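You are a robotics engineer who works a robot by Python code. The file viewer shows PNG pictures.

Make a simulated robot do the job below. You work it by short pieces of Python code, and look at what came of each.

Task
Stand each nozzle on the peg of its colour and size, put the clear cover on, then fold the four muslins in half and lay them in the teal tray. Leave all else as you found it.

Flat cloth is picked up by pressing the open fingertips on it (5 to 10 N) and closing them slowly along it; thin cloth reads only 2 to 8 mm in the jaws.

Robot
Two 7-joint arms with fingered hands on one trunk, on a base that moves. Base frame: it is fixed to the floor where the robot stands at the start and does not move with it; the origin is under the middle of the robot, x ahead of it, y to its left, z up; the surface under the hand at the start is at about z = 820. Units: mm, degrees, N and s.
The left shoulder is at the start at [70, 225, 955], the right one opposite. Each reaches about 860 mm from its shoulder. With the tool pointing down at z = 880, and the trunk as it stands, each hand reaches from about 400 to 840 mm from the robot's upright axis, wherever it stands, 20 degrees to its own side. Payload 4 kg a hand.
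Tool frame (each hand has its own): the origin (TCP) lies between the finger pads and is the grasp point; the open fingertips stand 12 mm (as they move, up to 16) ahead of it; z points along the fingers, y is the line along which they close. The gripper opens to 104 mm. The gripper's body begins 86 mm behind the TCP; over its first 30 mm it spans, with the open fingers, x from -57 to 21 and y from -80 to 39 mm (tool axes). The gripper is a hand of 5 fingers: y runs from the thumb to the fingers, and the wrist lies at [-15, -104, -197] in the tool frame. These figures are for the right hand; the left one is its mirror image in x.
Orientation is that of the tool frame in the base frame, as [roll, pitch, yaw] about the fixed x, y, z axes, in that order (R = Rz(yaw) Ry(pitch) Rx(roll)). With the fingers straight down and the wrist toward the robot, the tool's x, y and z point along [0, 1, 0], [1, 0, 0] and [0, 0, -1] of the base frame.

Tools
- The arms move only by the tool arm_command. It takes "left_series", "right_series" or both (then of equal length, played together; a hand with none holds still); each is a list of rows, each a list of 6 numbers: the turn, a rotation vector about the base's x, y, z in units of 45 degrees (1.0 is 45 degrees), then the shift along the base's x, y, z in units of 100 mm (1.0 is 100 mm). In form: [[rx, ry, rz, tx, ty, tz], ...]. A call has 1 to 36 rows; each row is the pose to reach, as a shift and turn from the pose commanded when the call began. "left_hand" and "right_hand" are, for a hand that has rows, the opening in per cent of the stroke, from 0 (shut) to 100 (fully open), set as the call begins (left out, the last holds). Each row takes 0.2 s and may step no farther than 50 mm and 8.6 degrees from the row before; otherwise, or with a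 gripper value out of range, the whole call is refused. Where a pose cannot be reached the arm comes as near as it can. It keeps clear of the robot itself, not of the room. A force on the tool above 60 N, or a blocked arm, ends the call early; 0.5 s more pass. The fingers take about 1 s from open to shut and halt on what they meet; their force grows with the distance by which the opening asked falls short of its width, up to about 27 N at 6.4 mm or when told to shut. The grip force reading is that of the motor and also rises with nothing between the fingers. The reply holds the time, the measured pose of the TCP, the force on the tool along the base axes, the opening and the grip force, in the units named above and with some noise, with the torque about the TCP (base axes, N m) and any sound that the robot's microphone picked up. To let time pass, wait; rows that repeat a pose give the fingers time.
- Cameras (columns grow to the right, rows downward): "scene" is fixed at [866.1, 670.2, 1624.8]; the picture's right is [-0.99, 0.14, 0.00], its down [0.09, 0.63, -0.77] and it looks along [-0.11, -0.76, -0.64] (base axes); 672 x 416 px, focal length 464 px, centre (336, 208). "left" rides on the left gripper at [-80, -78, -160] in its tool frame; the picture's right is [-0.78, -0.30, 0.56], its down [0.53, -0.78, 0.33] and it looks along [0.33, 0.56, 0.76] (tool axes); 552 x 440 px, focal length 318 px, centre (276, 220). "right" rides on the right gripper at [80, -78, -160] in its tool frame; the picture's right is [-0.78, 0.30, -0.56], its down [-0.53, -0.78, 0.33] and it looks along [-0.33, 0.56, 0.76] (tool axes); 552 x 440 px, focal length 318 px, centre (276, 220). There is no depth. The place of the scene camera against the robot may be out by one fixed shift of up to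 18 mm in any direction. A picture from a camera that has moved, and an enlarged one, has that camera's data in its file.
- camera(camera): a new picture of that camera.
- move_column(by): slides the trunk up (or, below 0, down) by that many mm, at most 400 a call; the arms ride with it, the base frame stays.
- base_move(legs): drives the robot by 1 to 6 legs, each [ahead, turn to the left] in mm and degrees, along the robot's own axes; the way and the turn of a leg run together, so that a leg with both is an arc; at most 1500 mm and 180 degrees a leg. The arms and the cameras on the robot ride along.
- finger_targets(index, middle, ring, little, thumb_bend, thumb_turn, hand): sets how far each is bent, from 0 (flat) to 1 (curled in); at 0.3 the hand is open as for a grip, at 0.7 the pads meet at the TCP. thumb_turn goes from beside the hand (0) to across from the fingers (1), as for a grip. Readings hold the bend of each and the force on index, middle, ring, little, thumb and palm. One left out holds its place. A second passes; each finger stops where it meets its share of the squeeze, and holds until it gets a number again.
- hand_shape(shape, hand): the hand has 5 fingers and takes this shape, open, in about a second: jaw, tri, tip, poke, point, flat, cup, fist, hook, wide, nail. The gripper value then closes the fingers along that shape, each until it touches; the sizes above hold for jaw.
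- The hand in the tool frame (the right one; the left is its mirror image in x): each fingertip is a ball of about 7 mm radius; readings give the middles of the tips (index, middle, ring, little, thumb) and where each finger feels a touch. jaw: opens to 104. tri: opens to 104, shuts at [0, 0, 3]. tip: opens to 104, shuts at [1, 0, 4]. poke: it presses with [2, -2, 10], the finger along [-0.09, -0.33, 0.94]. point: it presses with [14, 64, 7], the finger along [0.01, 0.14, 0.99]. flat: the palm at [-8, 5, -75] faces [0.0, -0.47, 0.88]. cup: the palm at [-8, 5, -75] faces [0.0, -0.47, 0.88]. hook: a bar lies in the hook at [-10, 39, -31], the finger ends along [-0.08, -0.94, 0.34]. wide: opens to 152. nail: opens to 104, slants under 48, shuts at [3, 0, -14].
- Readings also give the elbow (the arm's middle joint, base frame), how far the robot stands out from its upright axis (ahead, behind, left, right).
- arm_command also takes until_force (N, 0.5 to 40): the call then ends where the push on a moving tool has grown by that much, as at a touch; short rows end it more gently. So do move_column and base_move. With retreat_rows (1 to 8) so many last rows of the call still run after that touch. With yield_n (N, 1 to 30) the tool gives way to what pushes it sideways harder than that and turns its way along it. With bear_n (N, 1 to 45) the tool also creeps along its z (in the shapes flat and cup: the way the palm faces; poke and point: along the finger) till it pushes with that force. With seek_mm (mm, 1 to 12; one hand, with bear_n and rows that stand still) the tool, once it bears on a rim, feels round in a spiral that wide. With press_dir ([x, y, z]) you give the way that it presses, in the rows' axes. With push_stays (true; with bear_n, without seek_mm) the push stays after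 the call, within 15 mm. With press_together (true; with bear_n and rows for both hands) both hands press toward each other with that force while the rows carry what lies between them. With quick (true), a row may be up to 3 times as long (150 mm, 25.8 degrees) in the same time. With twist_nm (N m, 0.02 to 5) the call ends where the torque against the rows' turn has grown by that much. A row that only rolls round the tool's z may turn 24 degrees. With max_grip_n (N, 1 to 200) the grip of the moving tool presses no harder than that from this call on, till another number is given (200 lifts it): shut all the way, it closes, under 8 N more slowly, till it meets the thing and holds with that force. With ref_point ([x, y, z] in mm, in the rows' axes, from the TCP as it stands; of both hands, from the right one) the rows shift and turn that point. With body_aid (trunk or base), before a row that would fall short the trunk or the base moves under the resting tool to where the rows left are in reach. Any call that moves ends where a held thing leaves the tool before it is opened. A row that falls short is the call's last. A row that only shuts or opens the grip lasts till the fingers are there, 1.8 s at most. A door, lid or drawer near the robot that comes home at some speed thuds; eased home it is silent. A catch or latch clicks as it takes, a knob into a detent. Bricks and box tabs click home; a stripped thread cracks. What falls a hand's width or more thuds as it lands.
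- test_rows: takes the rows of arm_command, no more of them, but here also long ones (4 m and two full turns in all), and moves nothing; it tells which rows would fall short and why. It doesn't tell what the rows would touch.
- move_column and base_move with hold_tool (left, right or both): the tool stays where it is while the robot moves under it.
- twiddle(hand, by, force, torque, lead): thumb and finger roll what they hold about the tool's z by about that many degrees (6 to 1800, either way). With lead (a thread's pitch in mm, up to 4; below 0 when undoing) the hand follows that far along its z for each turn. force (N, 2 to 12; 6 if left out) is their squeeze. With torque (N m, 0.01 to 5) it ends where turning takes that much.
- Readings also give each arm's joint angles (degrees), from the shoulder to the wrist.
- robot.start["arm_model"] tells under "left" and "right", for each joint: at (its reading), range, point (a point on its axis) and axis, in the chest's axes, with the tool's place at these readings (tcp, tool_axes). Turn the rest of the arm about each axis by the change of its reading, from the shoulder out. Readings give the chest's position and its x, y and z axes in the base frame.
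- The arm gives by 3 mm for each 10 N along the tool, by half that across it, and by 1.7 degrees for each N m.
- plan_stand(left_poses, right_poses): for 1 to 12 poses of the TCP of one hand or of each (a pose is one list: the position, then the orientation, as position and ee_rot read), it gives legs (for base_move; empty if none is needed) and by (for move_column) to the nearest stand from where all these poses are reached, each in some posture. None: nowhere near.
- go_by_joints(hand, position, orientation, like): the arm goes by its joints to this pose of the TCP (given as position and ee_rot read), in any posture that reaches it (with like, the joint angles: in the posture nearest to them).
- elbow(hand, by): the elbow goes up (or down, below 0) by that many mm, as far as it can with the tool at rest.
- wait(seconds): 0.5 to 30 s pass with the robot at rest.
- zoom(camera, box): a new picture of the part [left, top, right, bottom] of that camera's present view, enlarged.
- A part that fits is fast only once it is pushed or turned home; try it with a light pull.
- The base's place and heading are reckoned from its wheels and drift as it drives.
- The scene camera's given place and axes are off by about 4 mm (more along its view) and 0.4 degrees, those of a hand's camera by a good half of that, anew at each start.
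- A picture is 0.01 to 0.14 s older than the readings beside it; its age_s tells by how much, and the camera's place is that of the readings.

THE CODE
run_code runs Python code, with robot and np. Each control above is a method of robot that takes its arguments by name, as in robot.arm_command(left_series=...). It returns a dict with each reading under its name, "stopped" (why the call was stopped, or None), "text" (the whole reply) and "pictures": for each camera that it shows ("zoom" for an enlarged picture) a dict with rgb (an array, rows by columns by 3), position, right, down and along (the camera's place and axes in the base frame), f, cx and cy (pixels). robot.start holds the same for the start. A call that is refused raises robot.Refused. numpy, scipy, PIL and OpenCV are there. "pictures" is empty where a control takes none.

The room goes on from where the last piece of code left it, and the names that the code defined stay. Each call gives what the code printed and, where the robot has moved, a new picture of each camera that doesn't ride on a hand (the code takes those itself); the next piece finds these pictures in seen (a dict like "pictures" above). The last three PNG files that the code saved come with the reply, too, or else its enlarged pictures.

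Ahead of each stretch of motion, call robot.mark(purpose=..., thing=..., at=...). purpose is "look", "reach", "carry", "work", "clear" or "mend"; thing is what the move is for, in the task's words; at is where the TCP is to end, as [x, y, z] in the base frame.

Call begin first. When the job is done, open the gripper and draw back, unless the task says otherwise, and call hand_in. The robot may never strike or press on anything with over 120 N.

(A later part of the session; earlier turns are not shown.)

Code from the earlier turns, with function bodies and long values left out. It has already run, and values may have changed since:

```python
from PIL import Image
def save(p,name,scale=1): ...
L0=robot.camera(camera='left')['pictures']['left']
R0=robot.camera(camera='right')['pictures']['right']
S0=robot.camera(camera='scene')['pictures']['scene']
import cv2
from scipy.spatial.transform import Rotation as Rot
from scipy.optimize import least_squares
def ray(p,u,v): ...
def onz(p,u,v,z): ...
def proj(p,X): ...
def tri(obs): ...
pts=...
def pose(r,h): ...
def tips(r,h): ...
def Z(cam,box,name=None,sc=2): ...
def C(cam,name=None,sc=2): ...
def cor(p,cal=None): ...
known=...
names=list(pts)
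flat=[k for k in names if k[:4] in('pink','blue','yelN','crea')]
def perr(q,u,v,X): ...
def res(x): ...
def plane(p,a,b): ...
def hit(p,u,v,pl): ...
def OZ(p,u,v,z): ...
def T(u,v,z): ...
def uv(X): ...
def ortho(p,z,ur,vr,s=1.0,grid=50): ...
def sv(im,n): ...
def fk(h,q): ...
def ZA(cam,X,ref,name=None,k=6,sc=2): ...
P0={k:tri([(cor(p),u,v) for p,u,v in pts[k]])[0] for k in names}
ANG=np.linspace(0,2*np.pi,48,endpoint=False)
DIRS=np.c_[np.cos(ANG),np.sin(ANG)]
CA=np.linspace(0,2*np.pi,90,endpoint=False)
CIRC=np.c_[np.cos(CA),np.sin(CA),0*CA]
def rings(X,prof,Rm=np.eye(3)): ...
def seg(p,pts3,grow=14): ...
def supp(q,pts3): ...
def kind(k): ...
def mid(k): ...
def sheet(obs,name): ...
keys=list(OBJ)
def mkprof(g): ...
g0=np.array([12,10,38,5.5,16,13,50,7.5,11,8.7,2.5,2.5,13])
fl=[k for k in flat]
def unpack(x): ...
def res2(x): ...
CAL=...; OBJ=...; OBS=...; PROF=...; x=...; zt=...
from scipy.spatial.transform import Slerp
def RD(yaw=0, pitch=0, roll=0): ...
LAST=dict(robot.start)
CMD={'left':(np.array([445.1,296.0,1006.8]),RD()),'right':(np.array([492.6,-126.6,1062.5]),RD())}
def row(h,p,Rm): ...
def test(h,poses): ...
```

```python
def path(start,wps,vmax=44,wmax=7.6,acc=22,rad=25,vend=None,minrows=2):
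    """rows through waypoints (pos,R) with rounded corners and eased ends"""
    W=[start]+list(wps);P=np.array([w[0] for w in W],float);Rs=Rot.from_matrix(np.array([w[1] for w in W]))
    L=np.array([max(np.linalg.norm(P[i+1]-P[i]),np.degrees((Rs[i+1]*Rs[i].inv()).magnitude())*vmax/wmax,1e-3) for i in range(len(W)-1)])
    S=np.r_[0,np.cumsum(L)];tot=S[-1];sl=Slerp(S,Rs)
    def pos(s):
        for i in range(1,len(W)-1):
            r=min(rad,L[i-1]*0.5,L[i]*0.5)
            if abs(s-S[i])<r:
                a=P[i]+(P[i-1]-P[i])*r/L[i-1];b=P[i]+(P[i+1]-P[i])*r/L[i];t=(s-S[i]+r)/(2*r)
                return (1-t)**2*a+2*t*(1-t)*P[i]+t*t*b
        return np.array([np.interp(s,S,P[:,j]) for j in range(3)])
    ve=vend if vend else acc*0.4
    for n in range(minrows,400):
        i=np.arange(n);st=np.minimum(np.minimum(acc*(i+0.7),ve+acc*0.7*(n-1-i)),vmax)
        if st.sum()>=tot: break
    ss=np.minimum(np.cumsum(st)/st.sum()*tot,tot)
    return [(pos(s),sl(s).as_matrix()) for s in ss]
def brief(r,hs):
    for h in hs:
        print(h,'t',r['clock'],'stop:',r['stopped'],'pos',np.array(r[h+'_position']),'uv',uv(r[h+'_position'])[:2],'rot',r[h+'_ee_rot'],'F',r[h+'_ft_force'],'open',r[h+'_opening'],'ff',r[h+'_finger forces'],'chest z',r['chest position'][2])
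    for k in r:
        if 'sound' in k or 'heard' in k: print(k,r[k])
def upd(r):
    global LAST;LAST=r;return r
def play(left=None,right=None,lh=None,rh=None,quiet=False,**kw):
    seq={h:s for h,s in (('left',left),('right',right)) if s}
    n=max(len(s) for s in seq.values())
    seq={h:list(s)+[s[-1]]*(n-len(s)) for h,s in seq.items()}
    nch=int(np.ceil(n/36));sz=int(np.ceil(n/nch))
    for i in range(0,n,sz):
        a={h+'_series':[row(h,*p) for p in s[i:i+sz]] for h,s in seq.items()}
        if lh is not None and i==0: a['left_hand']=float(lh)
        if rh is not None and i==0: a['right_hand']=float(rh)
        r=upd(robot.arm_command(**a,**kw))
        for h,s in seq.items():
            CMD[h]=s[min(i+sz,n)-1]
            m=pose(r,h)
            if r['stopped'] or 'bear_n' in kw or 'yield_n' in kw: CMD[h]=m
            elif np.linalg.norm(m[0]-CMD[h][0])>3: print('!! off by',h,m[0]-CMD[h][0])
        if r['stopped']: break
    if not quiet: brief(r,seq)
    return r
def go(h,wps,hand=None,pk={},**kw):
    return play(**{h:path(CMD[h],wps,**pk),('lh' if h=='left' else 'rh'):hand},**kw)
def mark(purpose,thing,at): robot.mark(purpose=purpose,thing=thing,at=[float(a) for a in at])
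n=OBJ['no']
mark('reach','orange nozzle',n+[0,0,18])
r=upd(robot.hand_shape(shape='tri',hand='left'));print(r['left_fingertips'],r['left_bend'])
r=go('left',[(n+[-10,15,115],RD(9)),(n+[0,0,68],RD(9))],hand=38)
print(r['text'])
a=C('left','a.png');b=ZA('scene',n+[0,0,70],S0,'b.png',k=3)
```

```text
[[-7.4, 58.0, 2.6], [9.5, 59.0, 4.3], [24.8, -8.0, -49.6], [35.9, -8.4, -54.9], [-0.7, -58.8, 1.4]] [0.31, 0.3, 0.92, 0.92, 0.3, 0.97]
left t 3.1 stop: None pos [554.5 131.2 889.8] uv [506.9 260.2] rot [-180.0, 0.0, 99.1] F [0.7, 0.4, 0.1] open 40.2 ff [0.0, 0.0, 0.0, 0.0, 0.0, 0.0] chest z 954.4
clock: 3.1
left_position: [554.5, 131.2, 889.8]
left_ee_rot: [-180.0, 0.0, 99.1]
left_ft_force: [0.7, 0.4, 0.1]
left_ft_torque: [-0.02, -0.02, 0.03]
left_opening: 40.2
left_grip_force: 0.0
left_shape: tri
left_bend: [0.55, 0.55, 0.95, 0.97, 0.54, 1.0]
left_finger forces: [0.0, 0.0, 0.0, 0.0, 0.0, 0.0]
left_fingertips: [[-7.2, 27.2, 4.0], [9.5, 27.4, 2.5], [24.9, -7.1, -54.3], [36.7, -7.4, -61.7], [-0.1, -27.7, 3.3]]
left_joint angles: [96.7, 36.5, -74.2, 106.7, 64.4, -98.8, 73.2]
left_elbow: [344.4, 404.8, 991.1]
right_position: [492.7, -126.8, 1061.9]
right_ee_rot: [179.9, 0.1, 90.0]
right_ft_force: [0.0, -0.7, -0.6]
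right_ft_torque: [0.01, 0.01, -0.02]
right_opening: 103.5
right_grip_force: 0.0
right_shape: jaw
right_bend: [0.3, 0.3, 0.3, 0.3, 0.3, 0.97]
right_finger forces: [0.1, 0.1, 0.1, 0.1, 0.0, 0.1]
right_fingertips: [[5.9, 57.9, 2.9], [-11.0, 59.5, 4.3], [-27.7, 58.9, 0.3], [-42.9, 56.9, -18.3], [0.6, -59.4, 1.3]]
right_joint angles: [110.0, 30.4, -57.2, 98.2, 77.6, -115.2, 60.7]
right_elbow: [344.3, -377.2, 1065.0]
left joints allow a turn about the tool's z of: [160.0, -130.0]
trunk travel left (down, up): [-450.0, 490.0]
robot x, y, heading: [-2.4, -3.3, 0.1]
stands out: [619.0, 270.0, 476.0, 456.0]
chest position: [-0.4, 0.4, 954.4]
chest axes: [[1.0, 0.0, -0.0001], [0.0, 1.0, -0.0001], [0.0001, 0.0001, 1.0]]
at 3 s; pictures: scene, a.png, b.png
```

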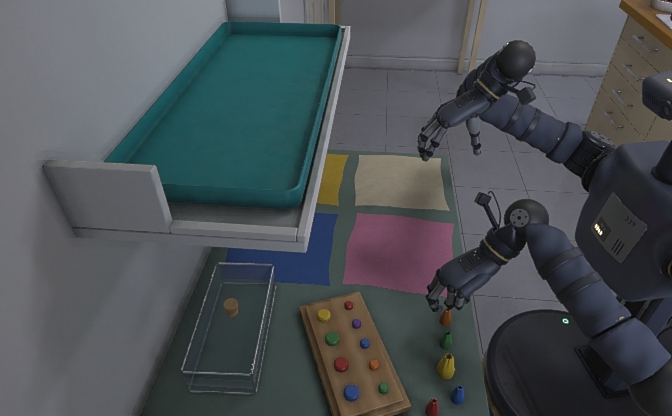

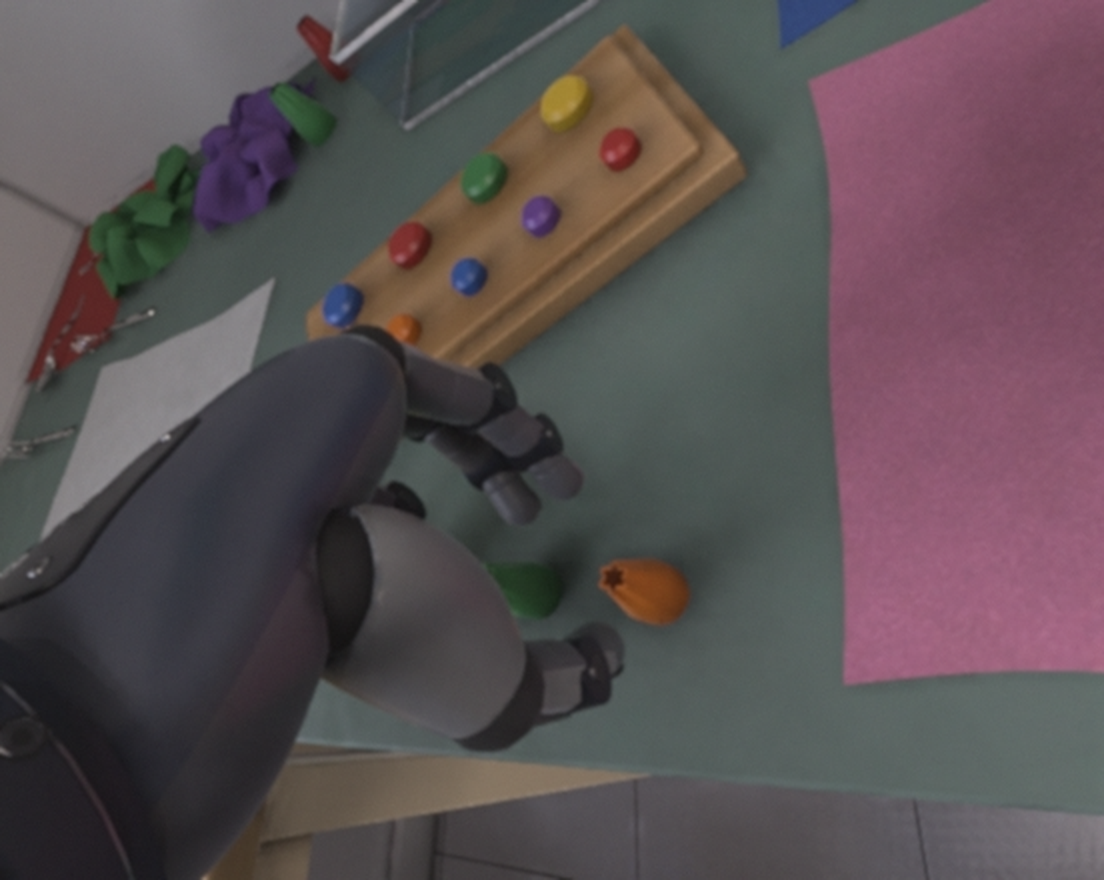

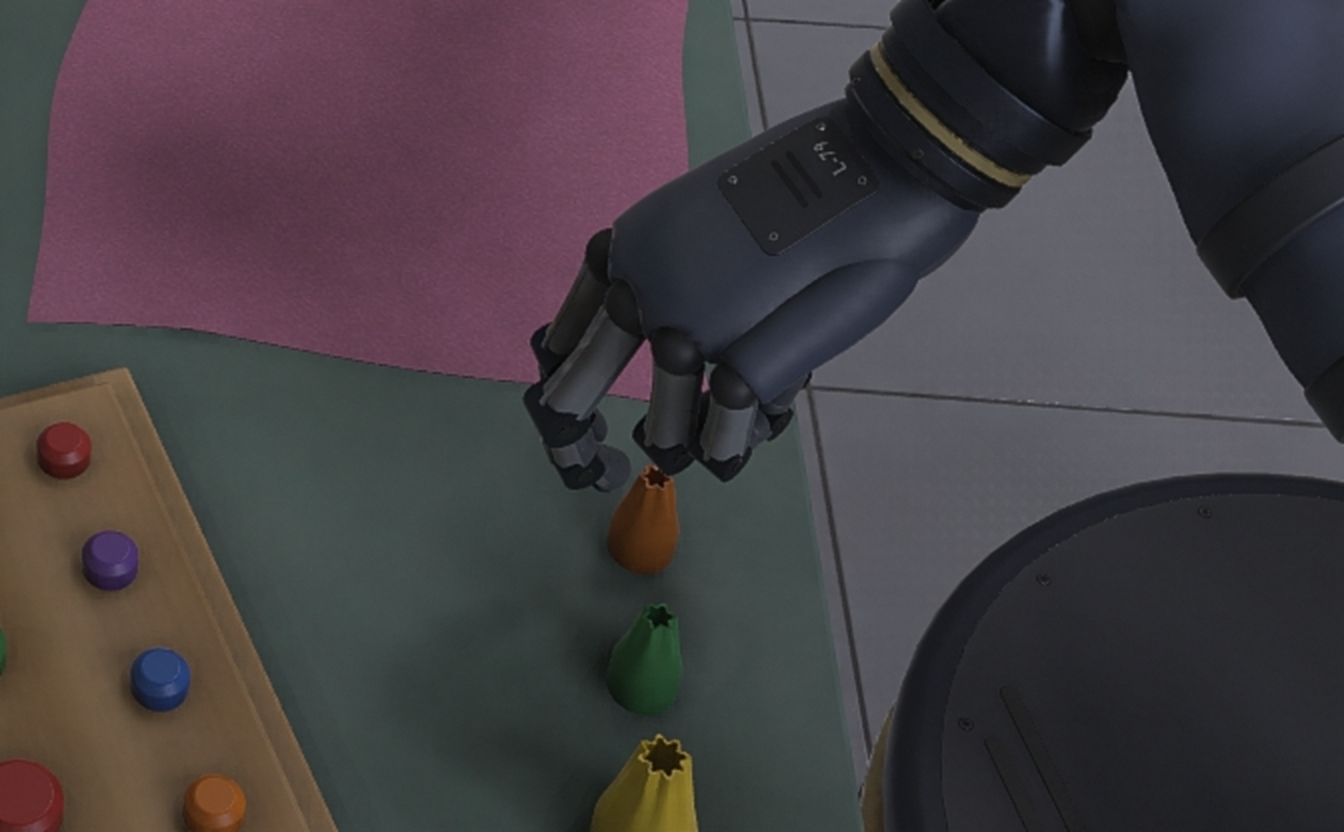

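```python
L1=a
r=robot.camera(camera='left');print(r.get('left_position'),r.get('left_ee_rot'),r['pictures']['left']['position'])
t,Rm=pose(LAST,'left')
def totool(X,h='left'):
    t,Rm=pose(LAST,h);return (np.asarray(X)-t)@Rm
for nm,px,xt in (('ringPIP',(662,447),27),('litPIP',(722,452),43),('midPIP',(555,412),10),('midDIP',(578,475),10),('midtip',(605,468),9.5)):
    print(nm,totool(hit(b,px[0]/2,px[1]/2,(Rm[:,0],Rm[:,0]@t+xt))))
def fit1(k,cam,ref,X=None,free=(0,1),show=None,prof=None):
    X=OBJ[k].copy() if X is None else np.array(X,float);pr=prof or PROF[kind(k)]
    p=ZA(cam,X+[0,0,(20 if k[0]=='n' else -5)],ref,k=(6 if cam=='scene' else 4));q=cor(p);fr=list(free)
    for it in range(3):
        sp,mk=seg(p,rings(X,pr));d=(X-q['position'])@q['along']
        def f(y):
            Y=X.copy();Y[fr]=y;return (supp(q,rings(Y,pr))-sp)*d/q['f']
        s=least_squares(f,X[fr],loss='soft_l1',f_scale=0.4);X[fr]=s.x
    if show is not None: show.append((k,p,sp,mk))
    return X,float(np.sqrt(np.mean(s.fun**2)))
sh=[]
for k in ('no','pr','pp','pb','pY','pG','pR'):
    X,e=fit1(k,'left',L1,show=sh);print(k,X,X-OBJ[k],round(e,2))
sheet(sh,'a.png')
```

```text
None None [ 493.    39.9 1049.5]
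ringPIP [ 27.   25.4 -29.3]
litPIP [ 43.   15.7 -42.3]
midPIP [ 10.   55.  -37.4]
midDIP [10.  41.7 -0.9]
midtip [ 9.5 31.7  0.1]
no [557.1 129.1 821.4] [ 0.6 -0.6  0. ] 0.16
pr [749.6  80.9 856.9] [-0.4 -0.4  0. ] 0.16
pp [742.2 127.9 856.9] [-0.3 -0.5  0. ] 0.07
pb [734.6 174.9 856.9] [-0.4 -0.7  0. ] 0.1
pY [804.   98.6 856.9] [-0.5 -0.4  0. ] 0.12
pG [797.8 156.3 856.9] [2.2 0.3 0. ] 2.22
pR [785.8 212.1 856.9] [-0.7 -0.9  0. ] 0.22
at 3 s; pictures: a.png
```

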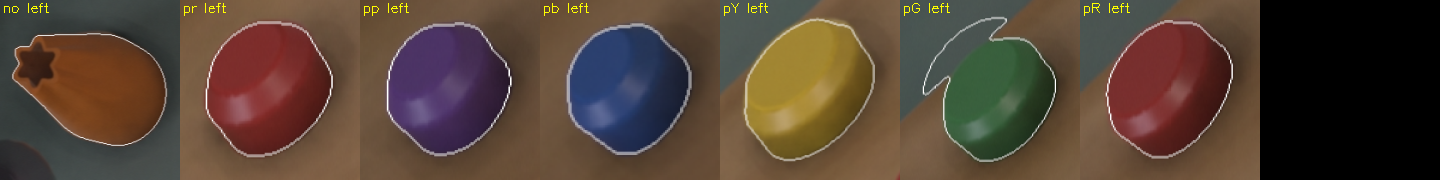

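```python
def camtcp(p,off):
    A=np.array([p['right'],p['down'],p['along']]).T
    Rm=A@off[1].T; return np.array(p['position'])-Rm@off[0],Rm
t0,Rs0=pose(robot.start,'left')
OFF={'left':((np.array(L0['position'])-t0)@Rs0,Rs0.T@np.array([L0['right'],L0['down'],L0['along']]).T)}
t0,Rs0=pose(robot.start,'right')
OFF['right']=((np.array(R0['position'])-t0)@Rs0,Rs0.T@np.array([R0['right'],R0['down'],R0['along']]).T)
print(OFF)
for i in range(4):
    p=C('left');print(p['position'],camtcp(p,OFF['left'])[0])
print(L1['position'],camtcp(L1,OFF['left'])[0])
tq,Rq,_,_=fk('left',LAST['left_joint angles']);print(tq+LAST['chest position'])
def handpts(op):
    d=(op-40)/2
    ch=[[(-12,25,-75),(-10,48+d*.5,-35),(-8,38+d*.8,-10),(-7,27+d,4)],[(8,28,-78),(10,52+d*.5,-37),(10,40+d*.8,-8),(9.5,27+d,2.5)],
        [(28,25,-75),(27,25,-29),(26,0,-35),(25,-7,-54)],[(46,20,-78),(43,16,-42),(40,-3,-45),(37,-7,-62)],[(0,-55-d*.4,-50),(0,-42-d*.8,-15),(0,-27.7-d,3.3)]]
    return np.array([np.array(a)*(1-t)+np.array(b)*t for c in ch for a,b in zip(c[:-1],c[1:]) for t in np.linspace(0,1,8)])
def clear(p,Rm,op,others):
    H=p+handpts(op)@Rm.T;best=(999,None)
    for k,X in others.items():
        pr=PROF['n'+kind(k)[1]];hs=np.linspace(0,pr[-1][0],14);rs=np.interp(hs,*np.array(pr).T)
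        dr=np.maximum(np.linalg.norm(H[:,:2]-X[:2],axis=1)[:,None]-rs,0);dz=H[:,2:3]-X[2]-hs
        c=np.sqrt(dr**2+dz**2).min()-9.5
        if c<best[0]: best=(round(float(c),1),k)
    return best
OBJ['np']=np.array([707.6,384.5,zt]);OBJ['nB']=np.array([624.3,371.9,zt])
left_on={k:v for k,v in OBJ.items() if k[0]=='n'}
for k in 'ogrbp':
    X=left_on.pop('n'+k)
    print(k,[(y,clear(X+[0,0,15],RD(y),38,left_on)) for y in (-25,-15,-5,9,20,30)])
```

```text
{'left': (array([ -80. ,  -77.2, -160.6]), array([[-0.8,  0.5,  0.3],
       [-0.3, -0.8,  0.6],
       [ 0.6,  0.3,  0.8]])), 'right': (array([  79.7,  -76.2, -159.8]), array([[-0.8, -0.5, -0.3],
       [ 0.3, -0.8,  0.6],
       [-0.6,  0.3,  0.8]]))}
[ 493.    39.9 1049.5] [556.6 130.6 888.6]
[ 493.    39.9 1049.5] [556.6 130.6 888.6]
[ 493.    39.9 1049.5] [556.6 130.6 888.6]
[ 493.    39.9 1049.5] [556.6 130.6 888.6]
[ 493.    39.9 1049.5] [556.6 130.6 888.6]
[555.3 131.6 890.2]
o [(-25, (15.4, 'ng')), (-15, (13.5, 'ng')), (-5, (11.3, 'ng')), (9, (9.3, 'ng')), (20, (6.3, 'ng')), (30, (6.4, 'ng'))]
g [(-25, (5.9, 'nY')), (-15, (3.8, 'nY')), (-5, (0.6, 'nY')), (9, (0.9, 'nY')), (20, (3.9, 'nY')), (30, (4.3, 'nY'))]
r [(-25, (18.2, 'nb')), (-15, (12.7, 'nb')), (-5, (6.2, 'nb')), (9, (-2.1, 'nb')), (20, (-4.4, 'nb')), (30, (-0.4, 'nb'))]
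b [(-25, (15.3, 'nY')), (-15, (20.0, 'nY')), (-5, (23.3, 'nB')), (9, (25.4, 'nB')), (20, (28.0, 'nY')), (30, (23.4, 'nY'))]
p [(-25, (32.5, 'nB')), (-15, (25.9, 'nB')), (-5, (19.8, 'nB')), (9, (16.4, 'nB')), (20, (18.9, 'nB')), (30, (24.4, 'nB'))]
at 3 s; pictures: none, as the robot has not moved
```

```python
def draw(p,items,name,sc=2):
    q=cor(p);im=np.array(Image.fromarray(np.asarray(p['rgb']).astype(np.uint8)).resize((p['rgb'].shape[1]*sc,p['rgb'].shape[0]*sc),Image.LANCZOS))
    for X,col in items:
        for u,v in np.atleast_2d(proj(q,X))*sc-0.5:
            if abs(u)<5000 and abs(v)<5000: cv2.circle(im,(int(round(u)),int(round(v))),1,col,-1)
    sv(im,name)
def ballring(p,X,r=7):
    d=X-cor(p)['position'];d/=np.linalg.norm(d);a=np.cross(d,[0,0,1.]);a/=np.linalg.norm(a);b=np.cross(d,a)
    return X+r*(np.outer(np.cos(ANG),a)+np.outer(np.sin(ANG),b))
p=Z('left',[230,215,370,345])
tc,Rc=camtcp(p,OFF['left']);ft=np.array(LAST['left_fingertips'])
draw(p,[(ballring(p,X),(255,0,0)) for X in tips(LAST,'left')[[0,1,4]]]+[(ballring(p,X),(0,255,0)) for X in (tc+ft@Rc.T)[[0,1,4]]]+[(rings(OBJ['no'],PROF['ns'])[::3],(0,255,255))],'a.png')
p=ZA('scene',tc,S0)
draw(p,[(ballring(p,X),(255,0,0)) for X in tips(LAST,'left')[[0,1,4]]]+[(ballring(p,X),(0,255,0)) for X in (tc+ft@Rc.T)[[0,1,4]]],'b.png')
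```

```text
at 3 s; pictures: a.png, b.png
```

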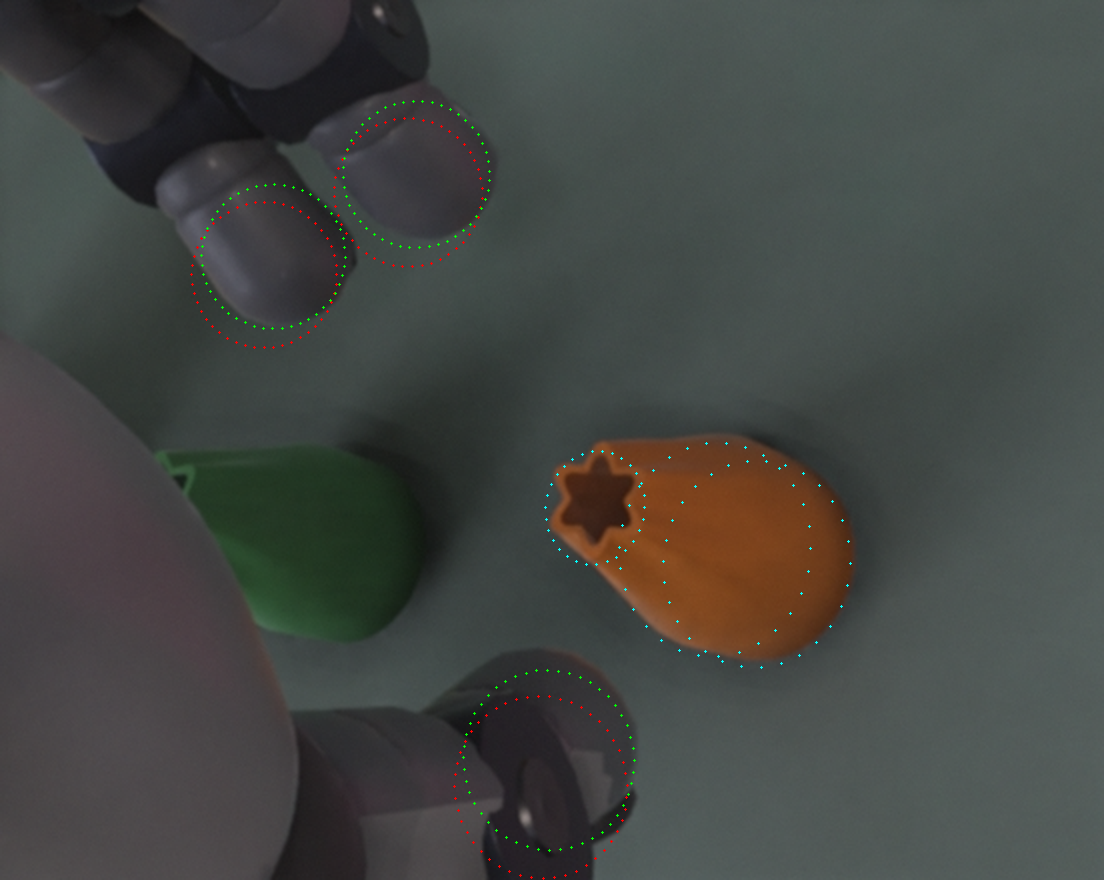

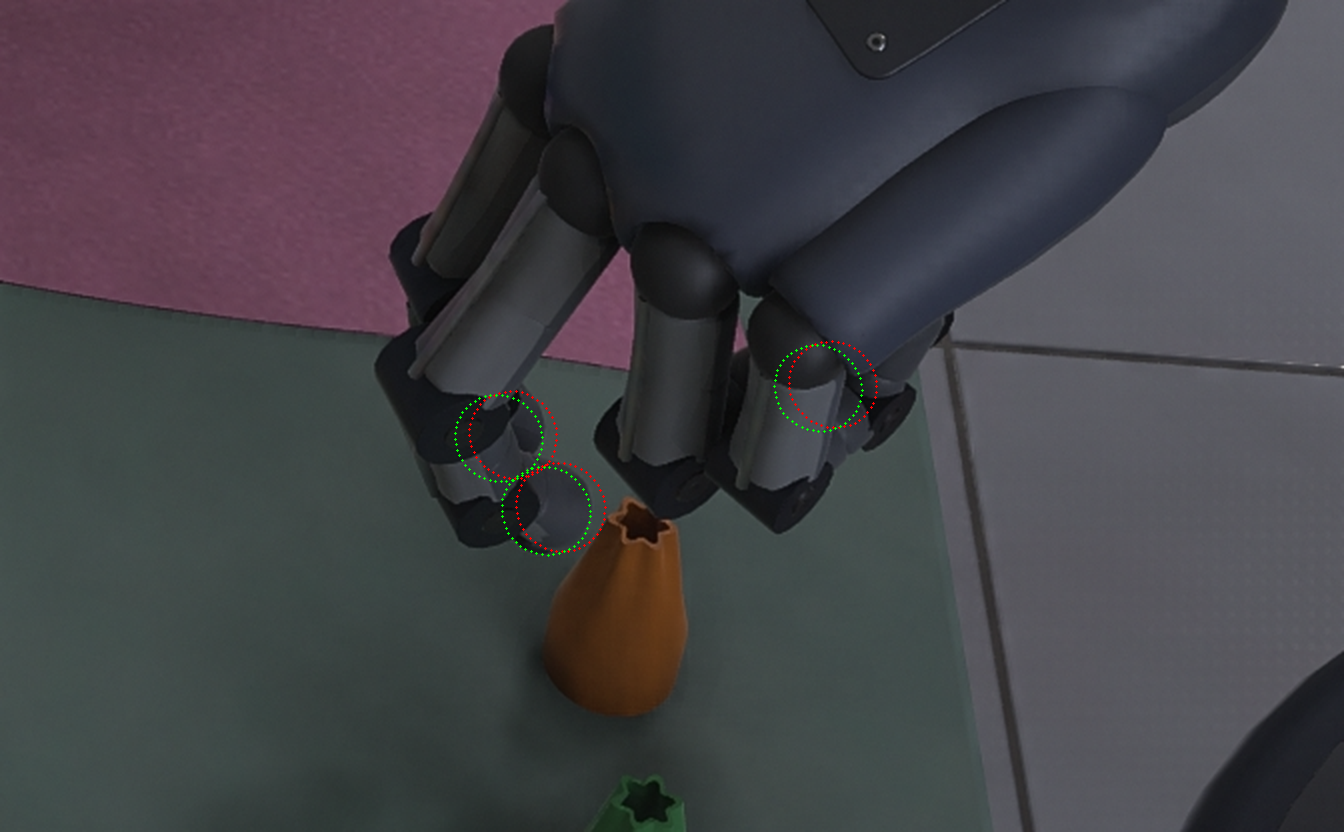

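```python
g=np.array([556.9,128.2,zt+15])
r=go('left',[(g,RD(9))],pk=dict(vmax=25))
print(camtcp(C('left'),OFF['left'])[0])
r=play(left=[CMD['left']],lh=0,max_grip_n=6)
print(r['left_fingertips'],r['left_grip_force'],{k:v for k,v in r.items() if 'touch' in k})
p=Z('left',[230,215,370,345],'a.png');print(camtcp(p,OFF['left'])[0])
```

```text
left t 4.2 stop: None pos [556. 129. 837.] uv [508.9 258.4] rot [-180.0, 0.1, 99.1] F [0.4, 0.3, 0.0] open 40.2 ff [0.1, 0.0, 0.1, 0.1, 0.0, 0.0] chest z 954.9
[556.1 128.9 834.7]
left t 5.9 stop: None pos [555.9 128.9 837.1] uv [508.8 258.3] rot [-180.0, 0.1, 99.1] F [-0.3, -0.5, -0.2] open 16.9 ff [1.2, 2.2, 0.0, 0.0, 3.2, 0.0] chest z 954.9
[[-8.3, 13.3, 4.3], [10.0, 14.8, 4.5], [24.8, -7.4, -57.7], [35.8, -8.2, -63.6], [0.4, -17.5, 2.7]] 3.7 {'left_touch': [[-3.3, 9.5, 5.3], [7.8, 9.5, 5.2], None, None, [0.9, -10.6, 4.5]]}
[556.1 129.  834.9]
at 6 s; pictures: scene, a.png
```

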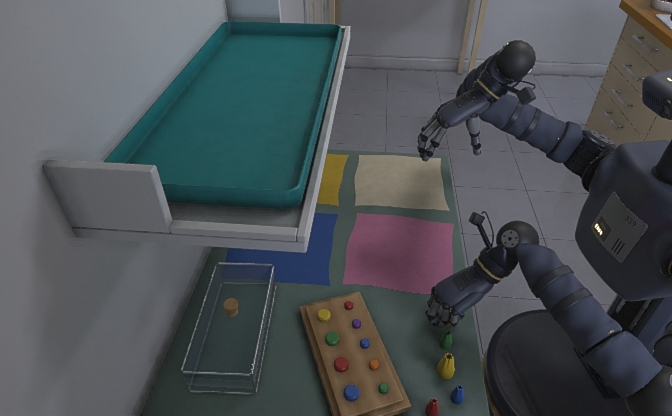

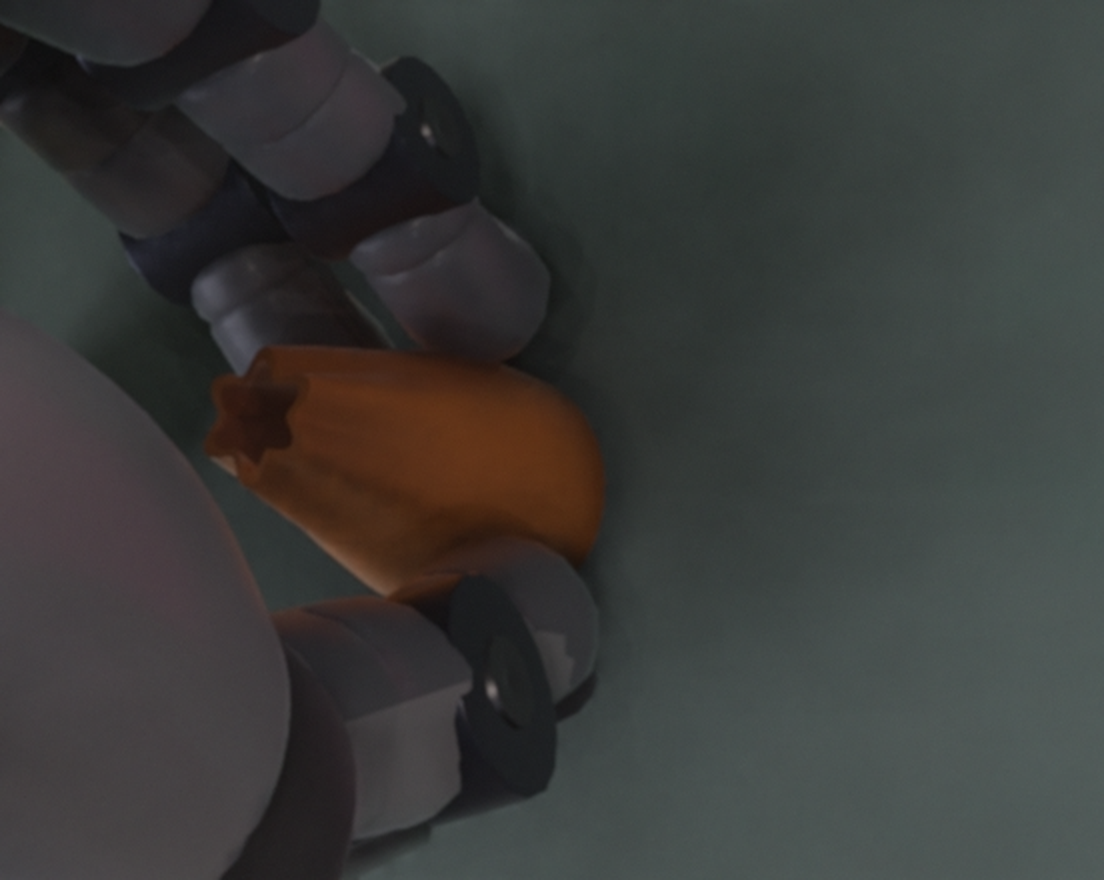

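```python
def centre3(r,h='left'):
    f=np.array(r[h+'_fingertips'])[[0,1,4],:2];A=2*(f[1:]-f[0]);b=(f[1:]**2).sum(1)-(f[0]**2).sum();c=np.linalg.solve(A,b);return c,np.linalg.norm(f[0]-c)
print(centre3(LAST))
c=np.array([1.7,-0.3,0]);Rm=RD(9)
pg=OBJ['po'];hov=pg+[0,0,15+8]-Rm@c
mark('carry','orange nozzle',hov-[0,0,19])
r=go('left',[(CMD['left'][0]+[0,0,62],Rm),(hov+[0,0,22],Rm),(hov,Rm)])
print(centre3(r))
Lh=C('left');tc,Rc=camtcp(Lh,OFF['left']);print(tc,hov)
def look(k,cc,dz,h='left'):
    Lh=C(h);tc,Rc=camtcp(Lh,OFF[h]);base=tc+Rc@np.r_[cc[:2],dz];pg=OBJ['p'+k]
    it=[(rings(base,PROF[kind('n'+k)])[::3],(0,255,255)),(rings(pg,PROF[kind('p'+k)])[::3],(255,255,255))]
    p=ZA(h,base,Lh,k=3.5);draw(p,it,'a.png')
    s=ZA('scene',base,S0);draw(s,it,'b.png');print('base',base,'peg',pg)
    return p,s
p,s=look('o',c,13.5)
```

```text
(array([ 2. , -0.4]), np.float64(17.168670998713772))
left t 8.2 stop: None pos [727.  222.2 881. ] uv [652.6 389.9] rot [-179.9, 0.1, 99.1] F [0.3, 0.0, 0.3] open 16.2 ff [2.0, 3.4, 0.0, 0.0, 4.8, 0.0] chest z 954.6
(array([ 1.9, -0.1]), np.float64(16.947829490015863))
[727.  221.2 879.9] [728.  221.2 879.9]
base [726.4 222.8 866.4] peg [727.4 222.8 856.9]
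at 8 s; pictures: scene, a.png, b.png
```

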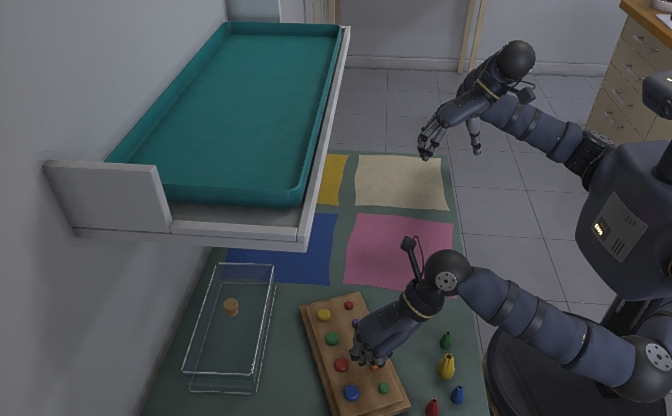

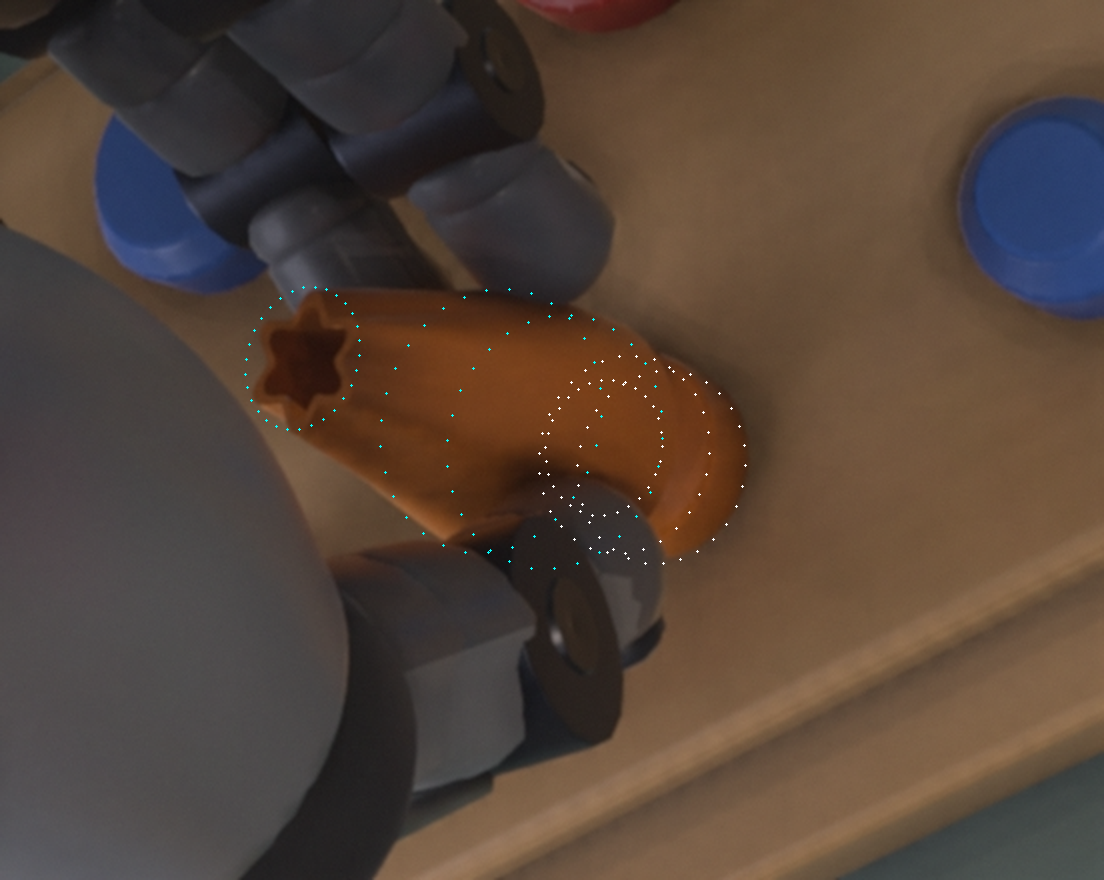

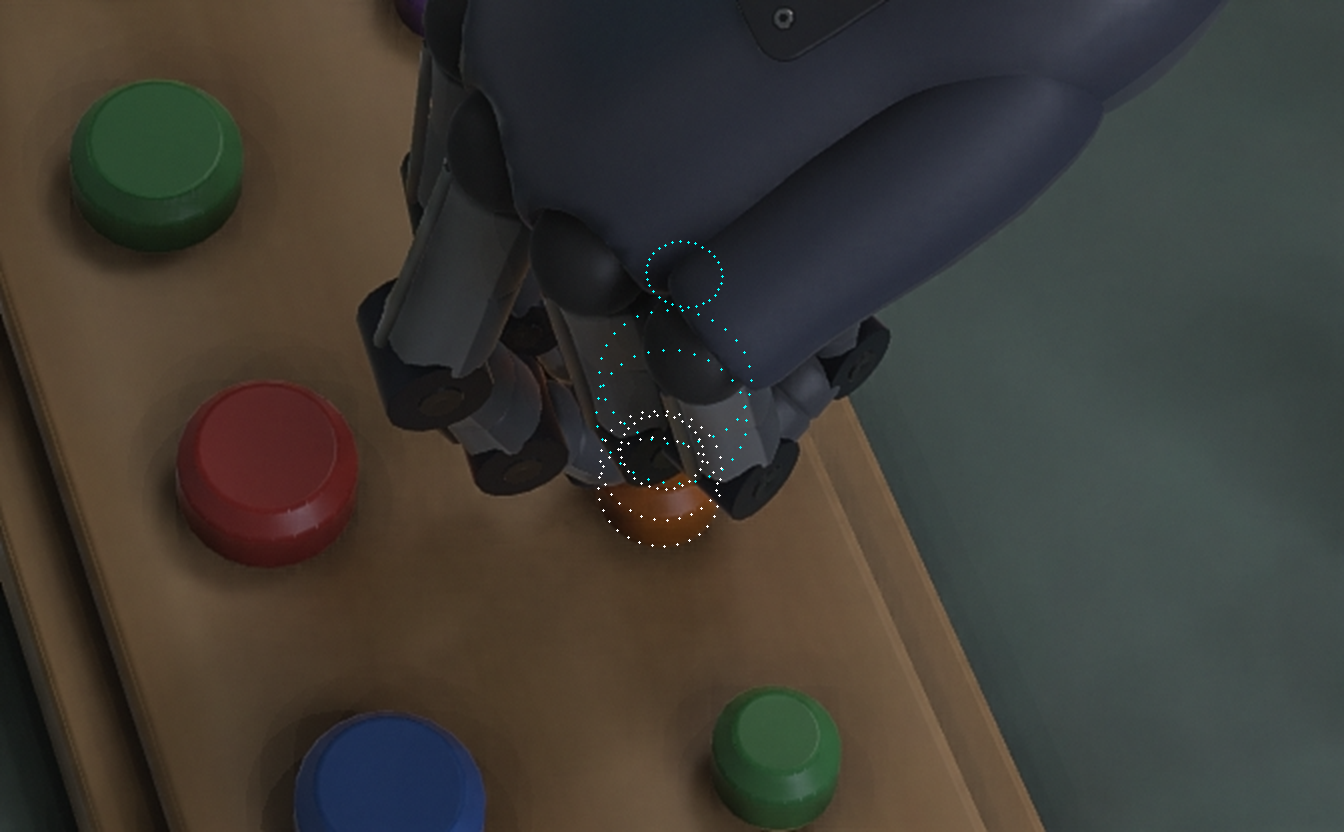

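```python
p0=CMD['left'][0]+[0.9,-0.3,0]
r=play(left=[(p0-[0,0,d],Rm) for d in (5,10,14,18,21,22.5)],until_force=2.5)
print(r['text'][:300])
p,s=look('o',c,13.5)
```

```text
left t 10.1 stop: stopped in row 6 (left hand): the force on the tool changed by as much as was asked; the commanded pose now lies on the row's line, as far along as the tool got pos [728.3 221.3 860.9] uv [654.1 389.3] rot [-180.0, 0.0, 99.1] F [-0.9, 0.2, 1.5] open 16.2 ff [2.0, 4.0, 0.0, 0.0, 5.0, 0.0] chest z 954.6
clock: 10.1
left_position: [728.3, 221.3, 860.9]
left_ee_rot: [-180.0, 0.0, 99.1]
left_ft_force: [-0.9, 0.2, 1.5]
left_ft_torque: [-0.01, -0.02, -0.02]
left_opening: 16.2
left_grip_force: 5.6
left_shape: tri
left_bend: [0.66, 0.64, 1.0, 1.0, 0.63, 1.0]
left_finger forces: [2.0, 4.0, 0.0, 0.0, 5.0, 0
base [727.4 222.1 847.2] peg [727.4 222.8 856.9]
at 10 s; pictures: scene, a.png, b.png
```

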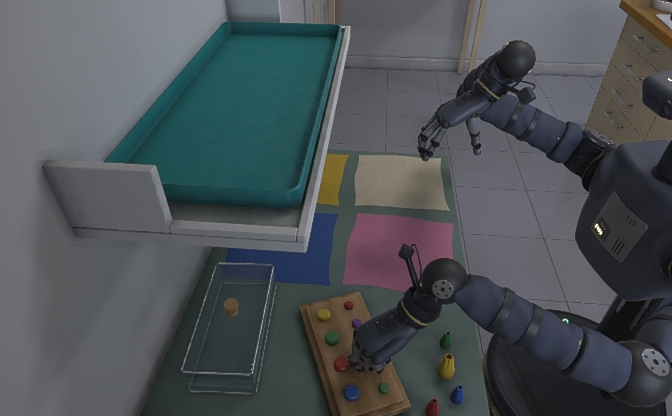

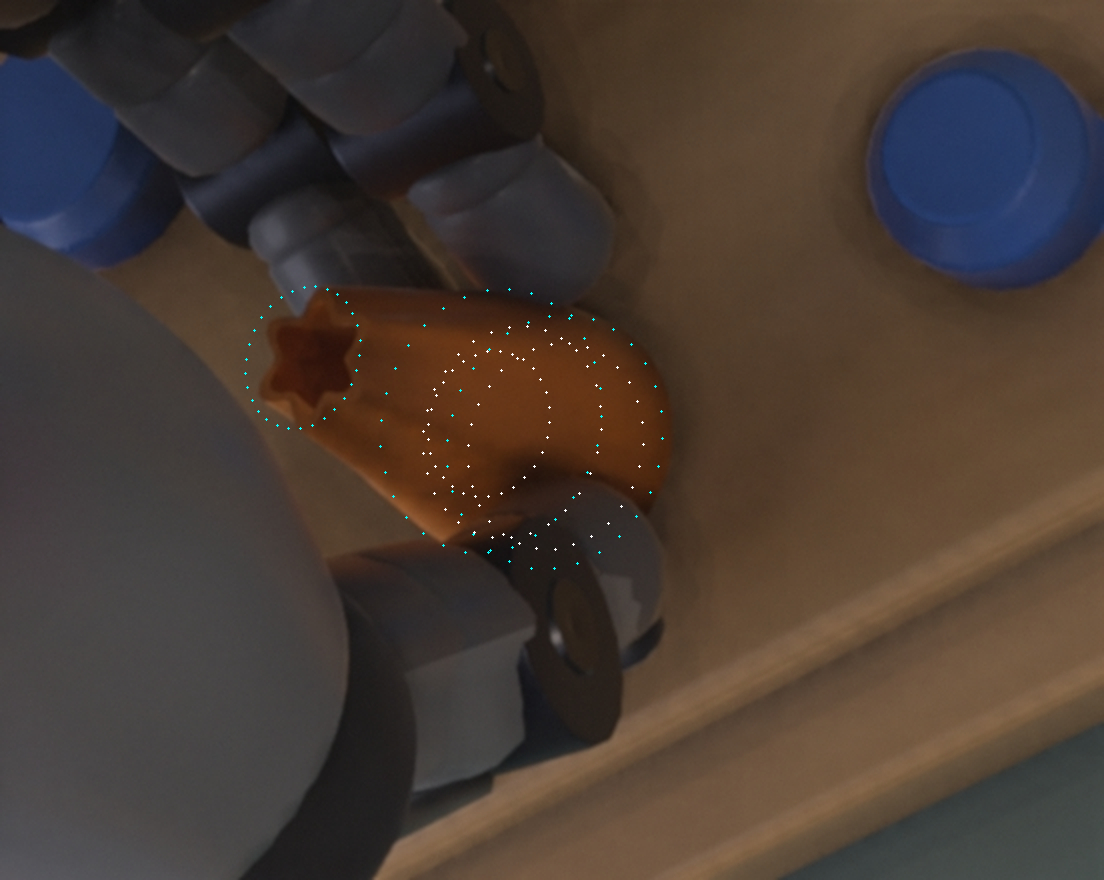

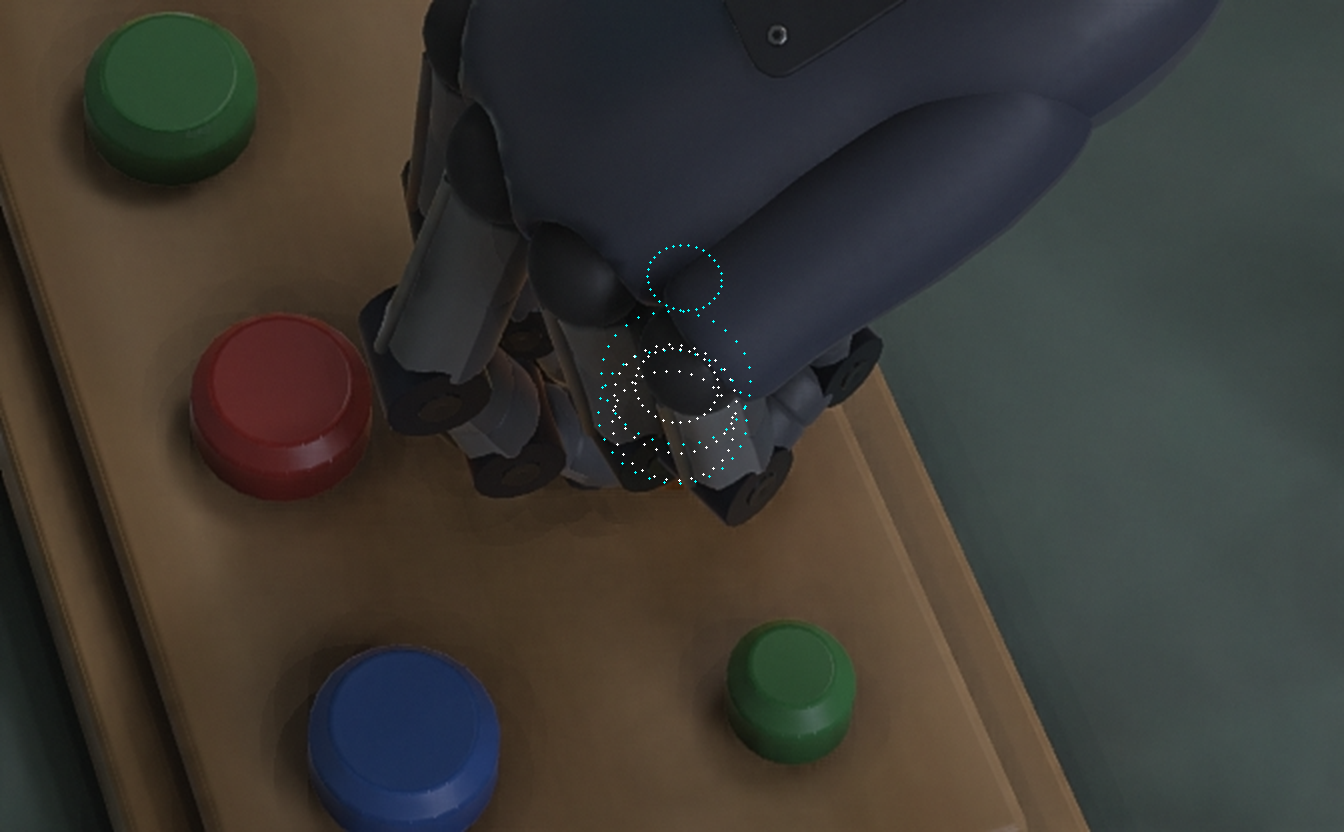

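```python
CMD['left']=(np.array([p0[0],p0[1],859.8]),Rm)
def online(start,seq,m):
    W=[start]+list(seq);best=None
    for a,b in zip(W[:-1],W[1:]):
        d=b[0]-a[0];t=np.clip((m-a[0])@d/max(d@d,1e-9),0,1);x=a[0]+t*d;e=np.linalg.norm(x-m)
        if best is None or e<best[0]: best=(e,x,Slerp([0,1],Rot.from_matrix(np.array([a[1],b[1]])))(t).as_matrix())
    return best[1],best[2]
def touch(h,seq,f,**kw):
    st=CMD[h];r=play(**{h:seq},until_force=f,**kw)
    if r['stopped']: CMD[h]=online(st,seq,np.array(r[h+'_position'])-[0,0,0.7])
    return r
ZB=845.7
placed={'no':np.r_[OBJ['po'][:2],ZB]}
tmp=dict(placed)
for k in 'grbp':
    X=np.r_[OBJ['p'+k][:2],ZB];print(k,[(y,clear(X+[0,0,15],RD(y),38,tmp)) for y in (-25,-20,-15,-5,9)]);tmp['n'+k]=X
def leave_to(thing_from,k,name,yaw,op=38,up=912,hovh=68):
    n=OBJ['n'+k];Rn=RD(yaw);p,Rc=CMD['left']
    mark('clear',thing_from,[p[0],p[1],up])
    play(left=[(p,Rc),(p+[0,0,3],Rc)],lh=op,quiet=True) if False else None
    rows=[(p,Rc)]+path((p,Rc),[(np.r_[p[:2],up+8],Rc),(np.r_[n[:2],up],Rn),(n+[0,0,hovh],Rn)],rad=20)
    return rows
def nxt(prev,k,name,yaw,op=38,up=912,hovh=68):
    n=OBJ['n'+k];Rn=RD(yaw);p,Rc=CMD['left']
    mark('clear',prev,[p[0],p[1],up])
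    play(left=[(p,Rc)]+path((p,Rc),[(np.r_[p[:2],up-8],Rc)],vend=20),lh=op,quiet=True)
    mark('reach',name,n+[0,0,15])
    return go('left',[(np.r_[n[:2]*0.8+p[:2]*0.2,up],Rn),(n+[0,0,hovh],Rn)])
r=nxt('orange nozzle','g','small green nozzle',-20)
Lh=C('left','a.png');sh=[];print(camtcp(Lh,OFF['left'])[0],CMD['left'][0])
X,e=fit1('ng','left',Lh,show=sh);print(X,X-OBJ['ng'],e)
X,e=fit1('no','scene',S0,X=placed['no'],free=(0,1),show=sh);print(X,X-placed['no'],e)
sheet(sh,'b.png')
```

```text
g [(-25, (11.8, 'no')), (-20, (14.2, 'no')), (-15, (16.5, 'no')), (-5, (21.1, 'no')), (9, (27.6, 'no'))]
r [(-25, (97.8, 'no')), (-20, (95.7, 'no')), (-15, (94.0, 'no')), (-5, (91.6, 'no')), (9, (88.6, 'no'))]
b [(-25, (18.2, 'no')), (-20, (16.4, 'no')), (-15, (14.9, 'no')), (-5, (12.5, 'no')), (9, (10.8, 'no'))]
p [(-25, (11.8, 'nr')), (-20, (14.2, 'nr')), (-15, (14.8, 'nb')), (-5, (12.4, 'nb')), (9, (10.7, 'nb'))]
left t 14.2 stop: None pos [575.1 183.5 889.3] uv [514.4 315.9] rot [-179.8, -0.2, 70.3] F [-0.5, -0.3, -0.5] open 39.0 ff [0.0, 0.0, 0.0, 0.0, 0.0, 0.0] chest z 955.3
[574.8 184.8 887. ] [574.1 183.1 889.4]
[573.1 182.9 821.4] [-1.  -0.3  0. ] 0.2180524195032031
[727.8 222.4 845.7] [ 0.4 -0.4  0. ] 0.13877350034054087
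at 14 s; pictures: scene, a.png, b.png
```

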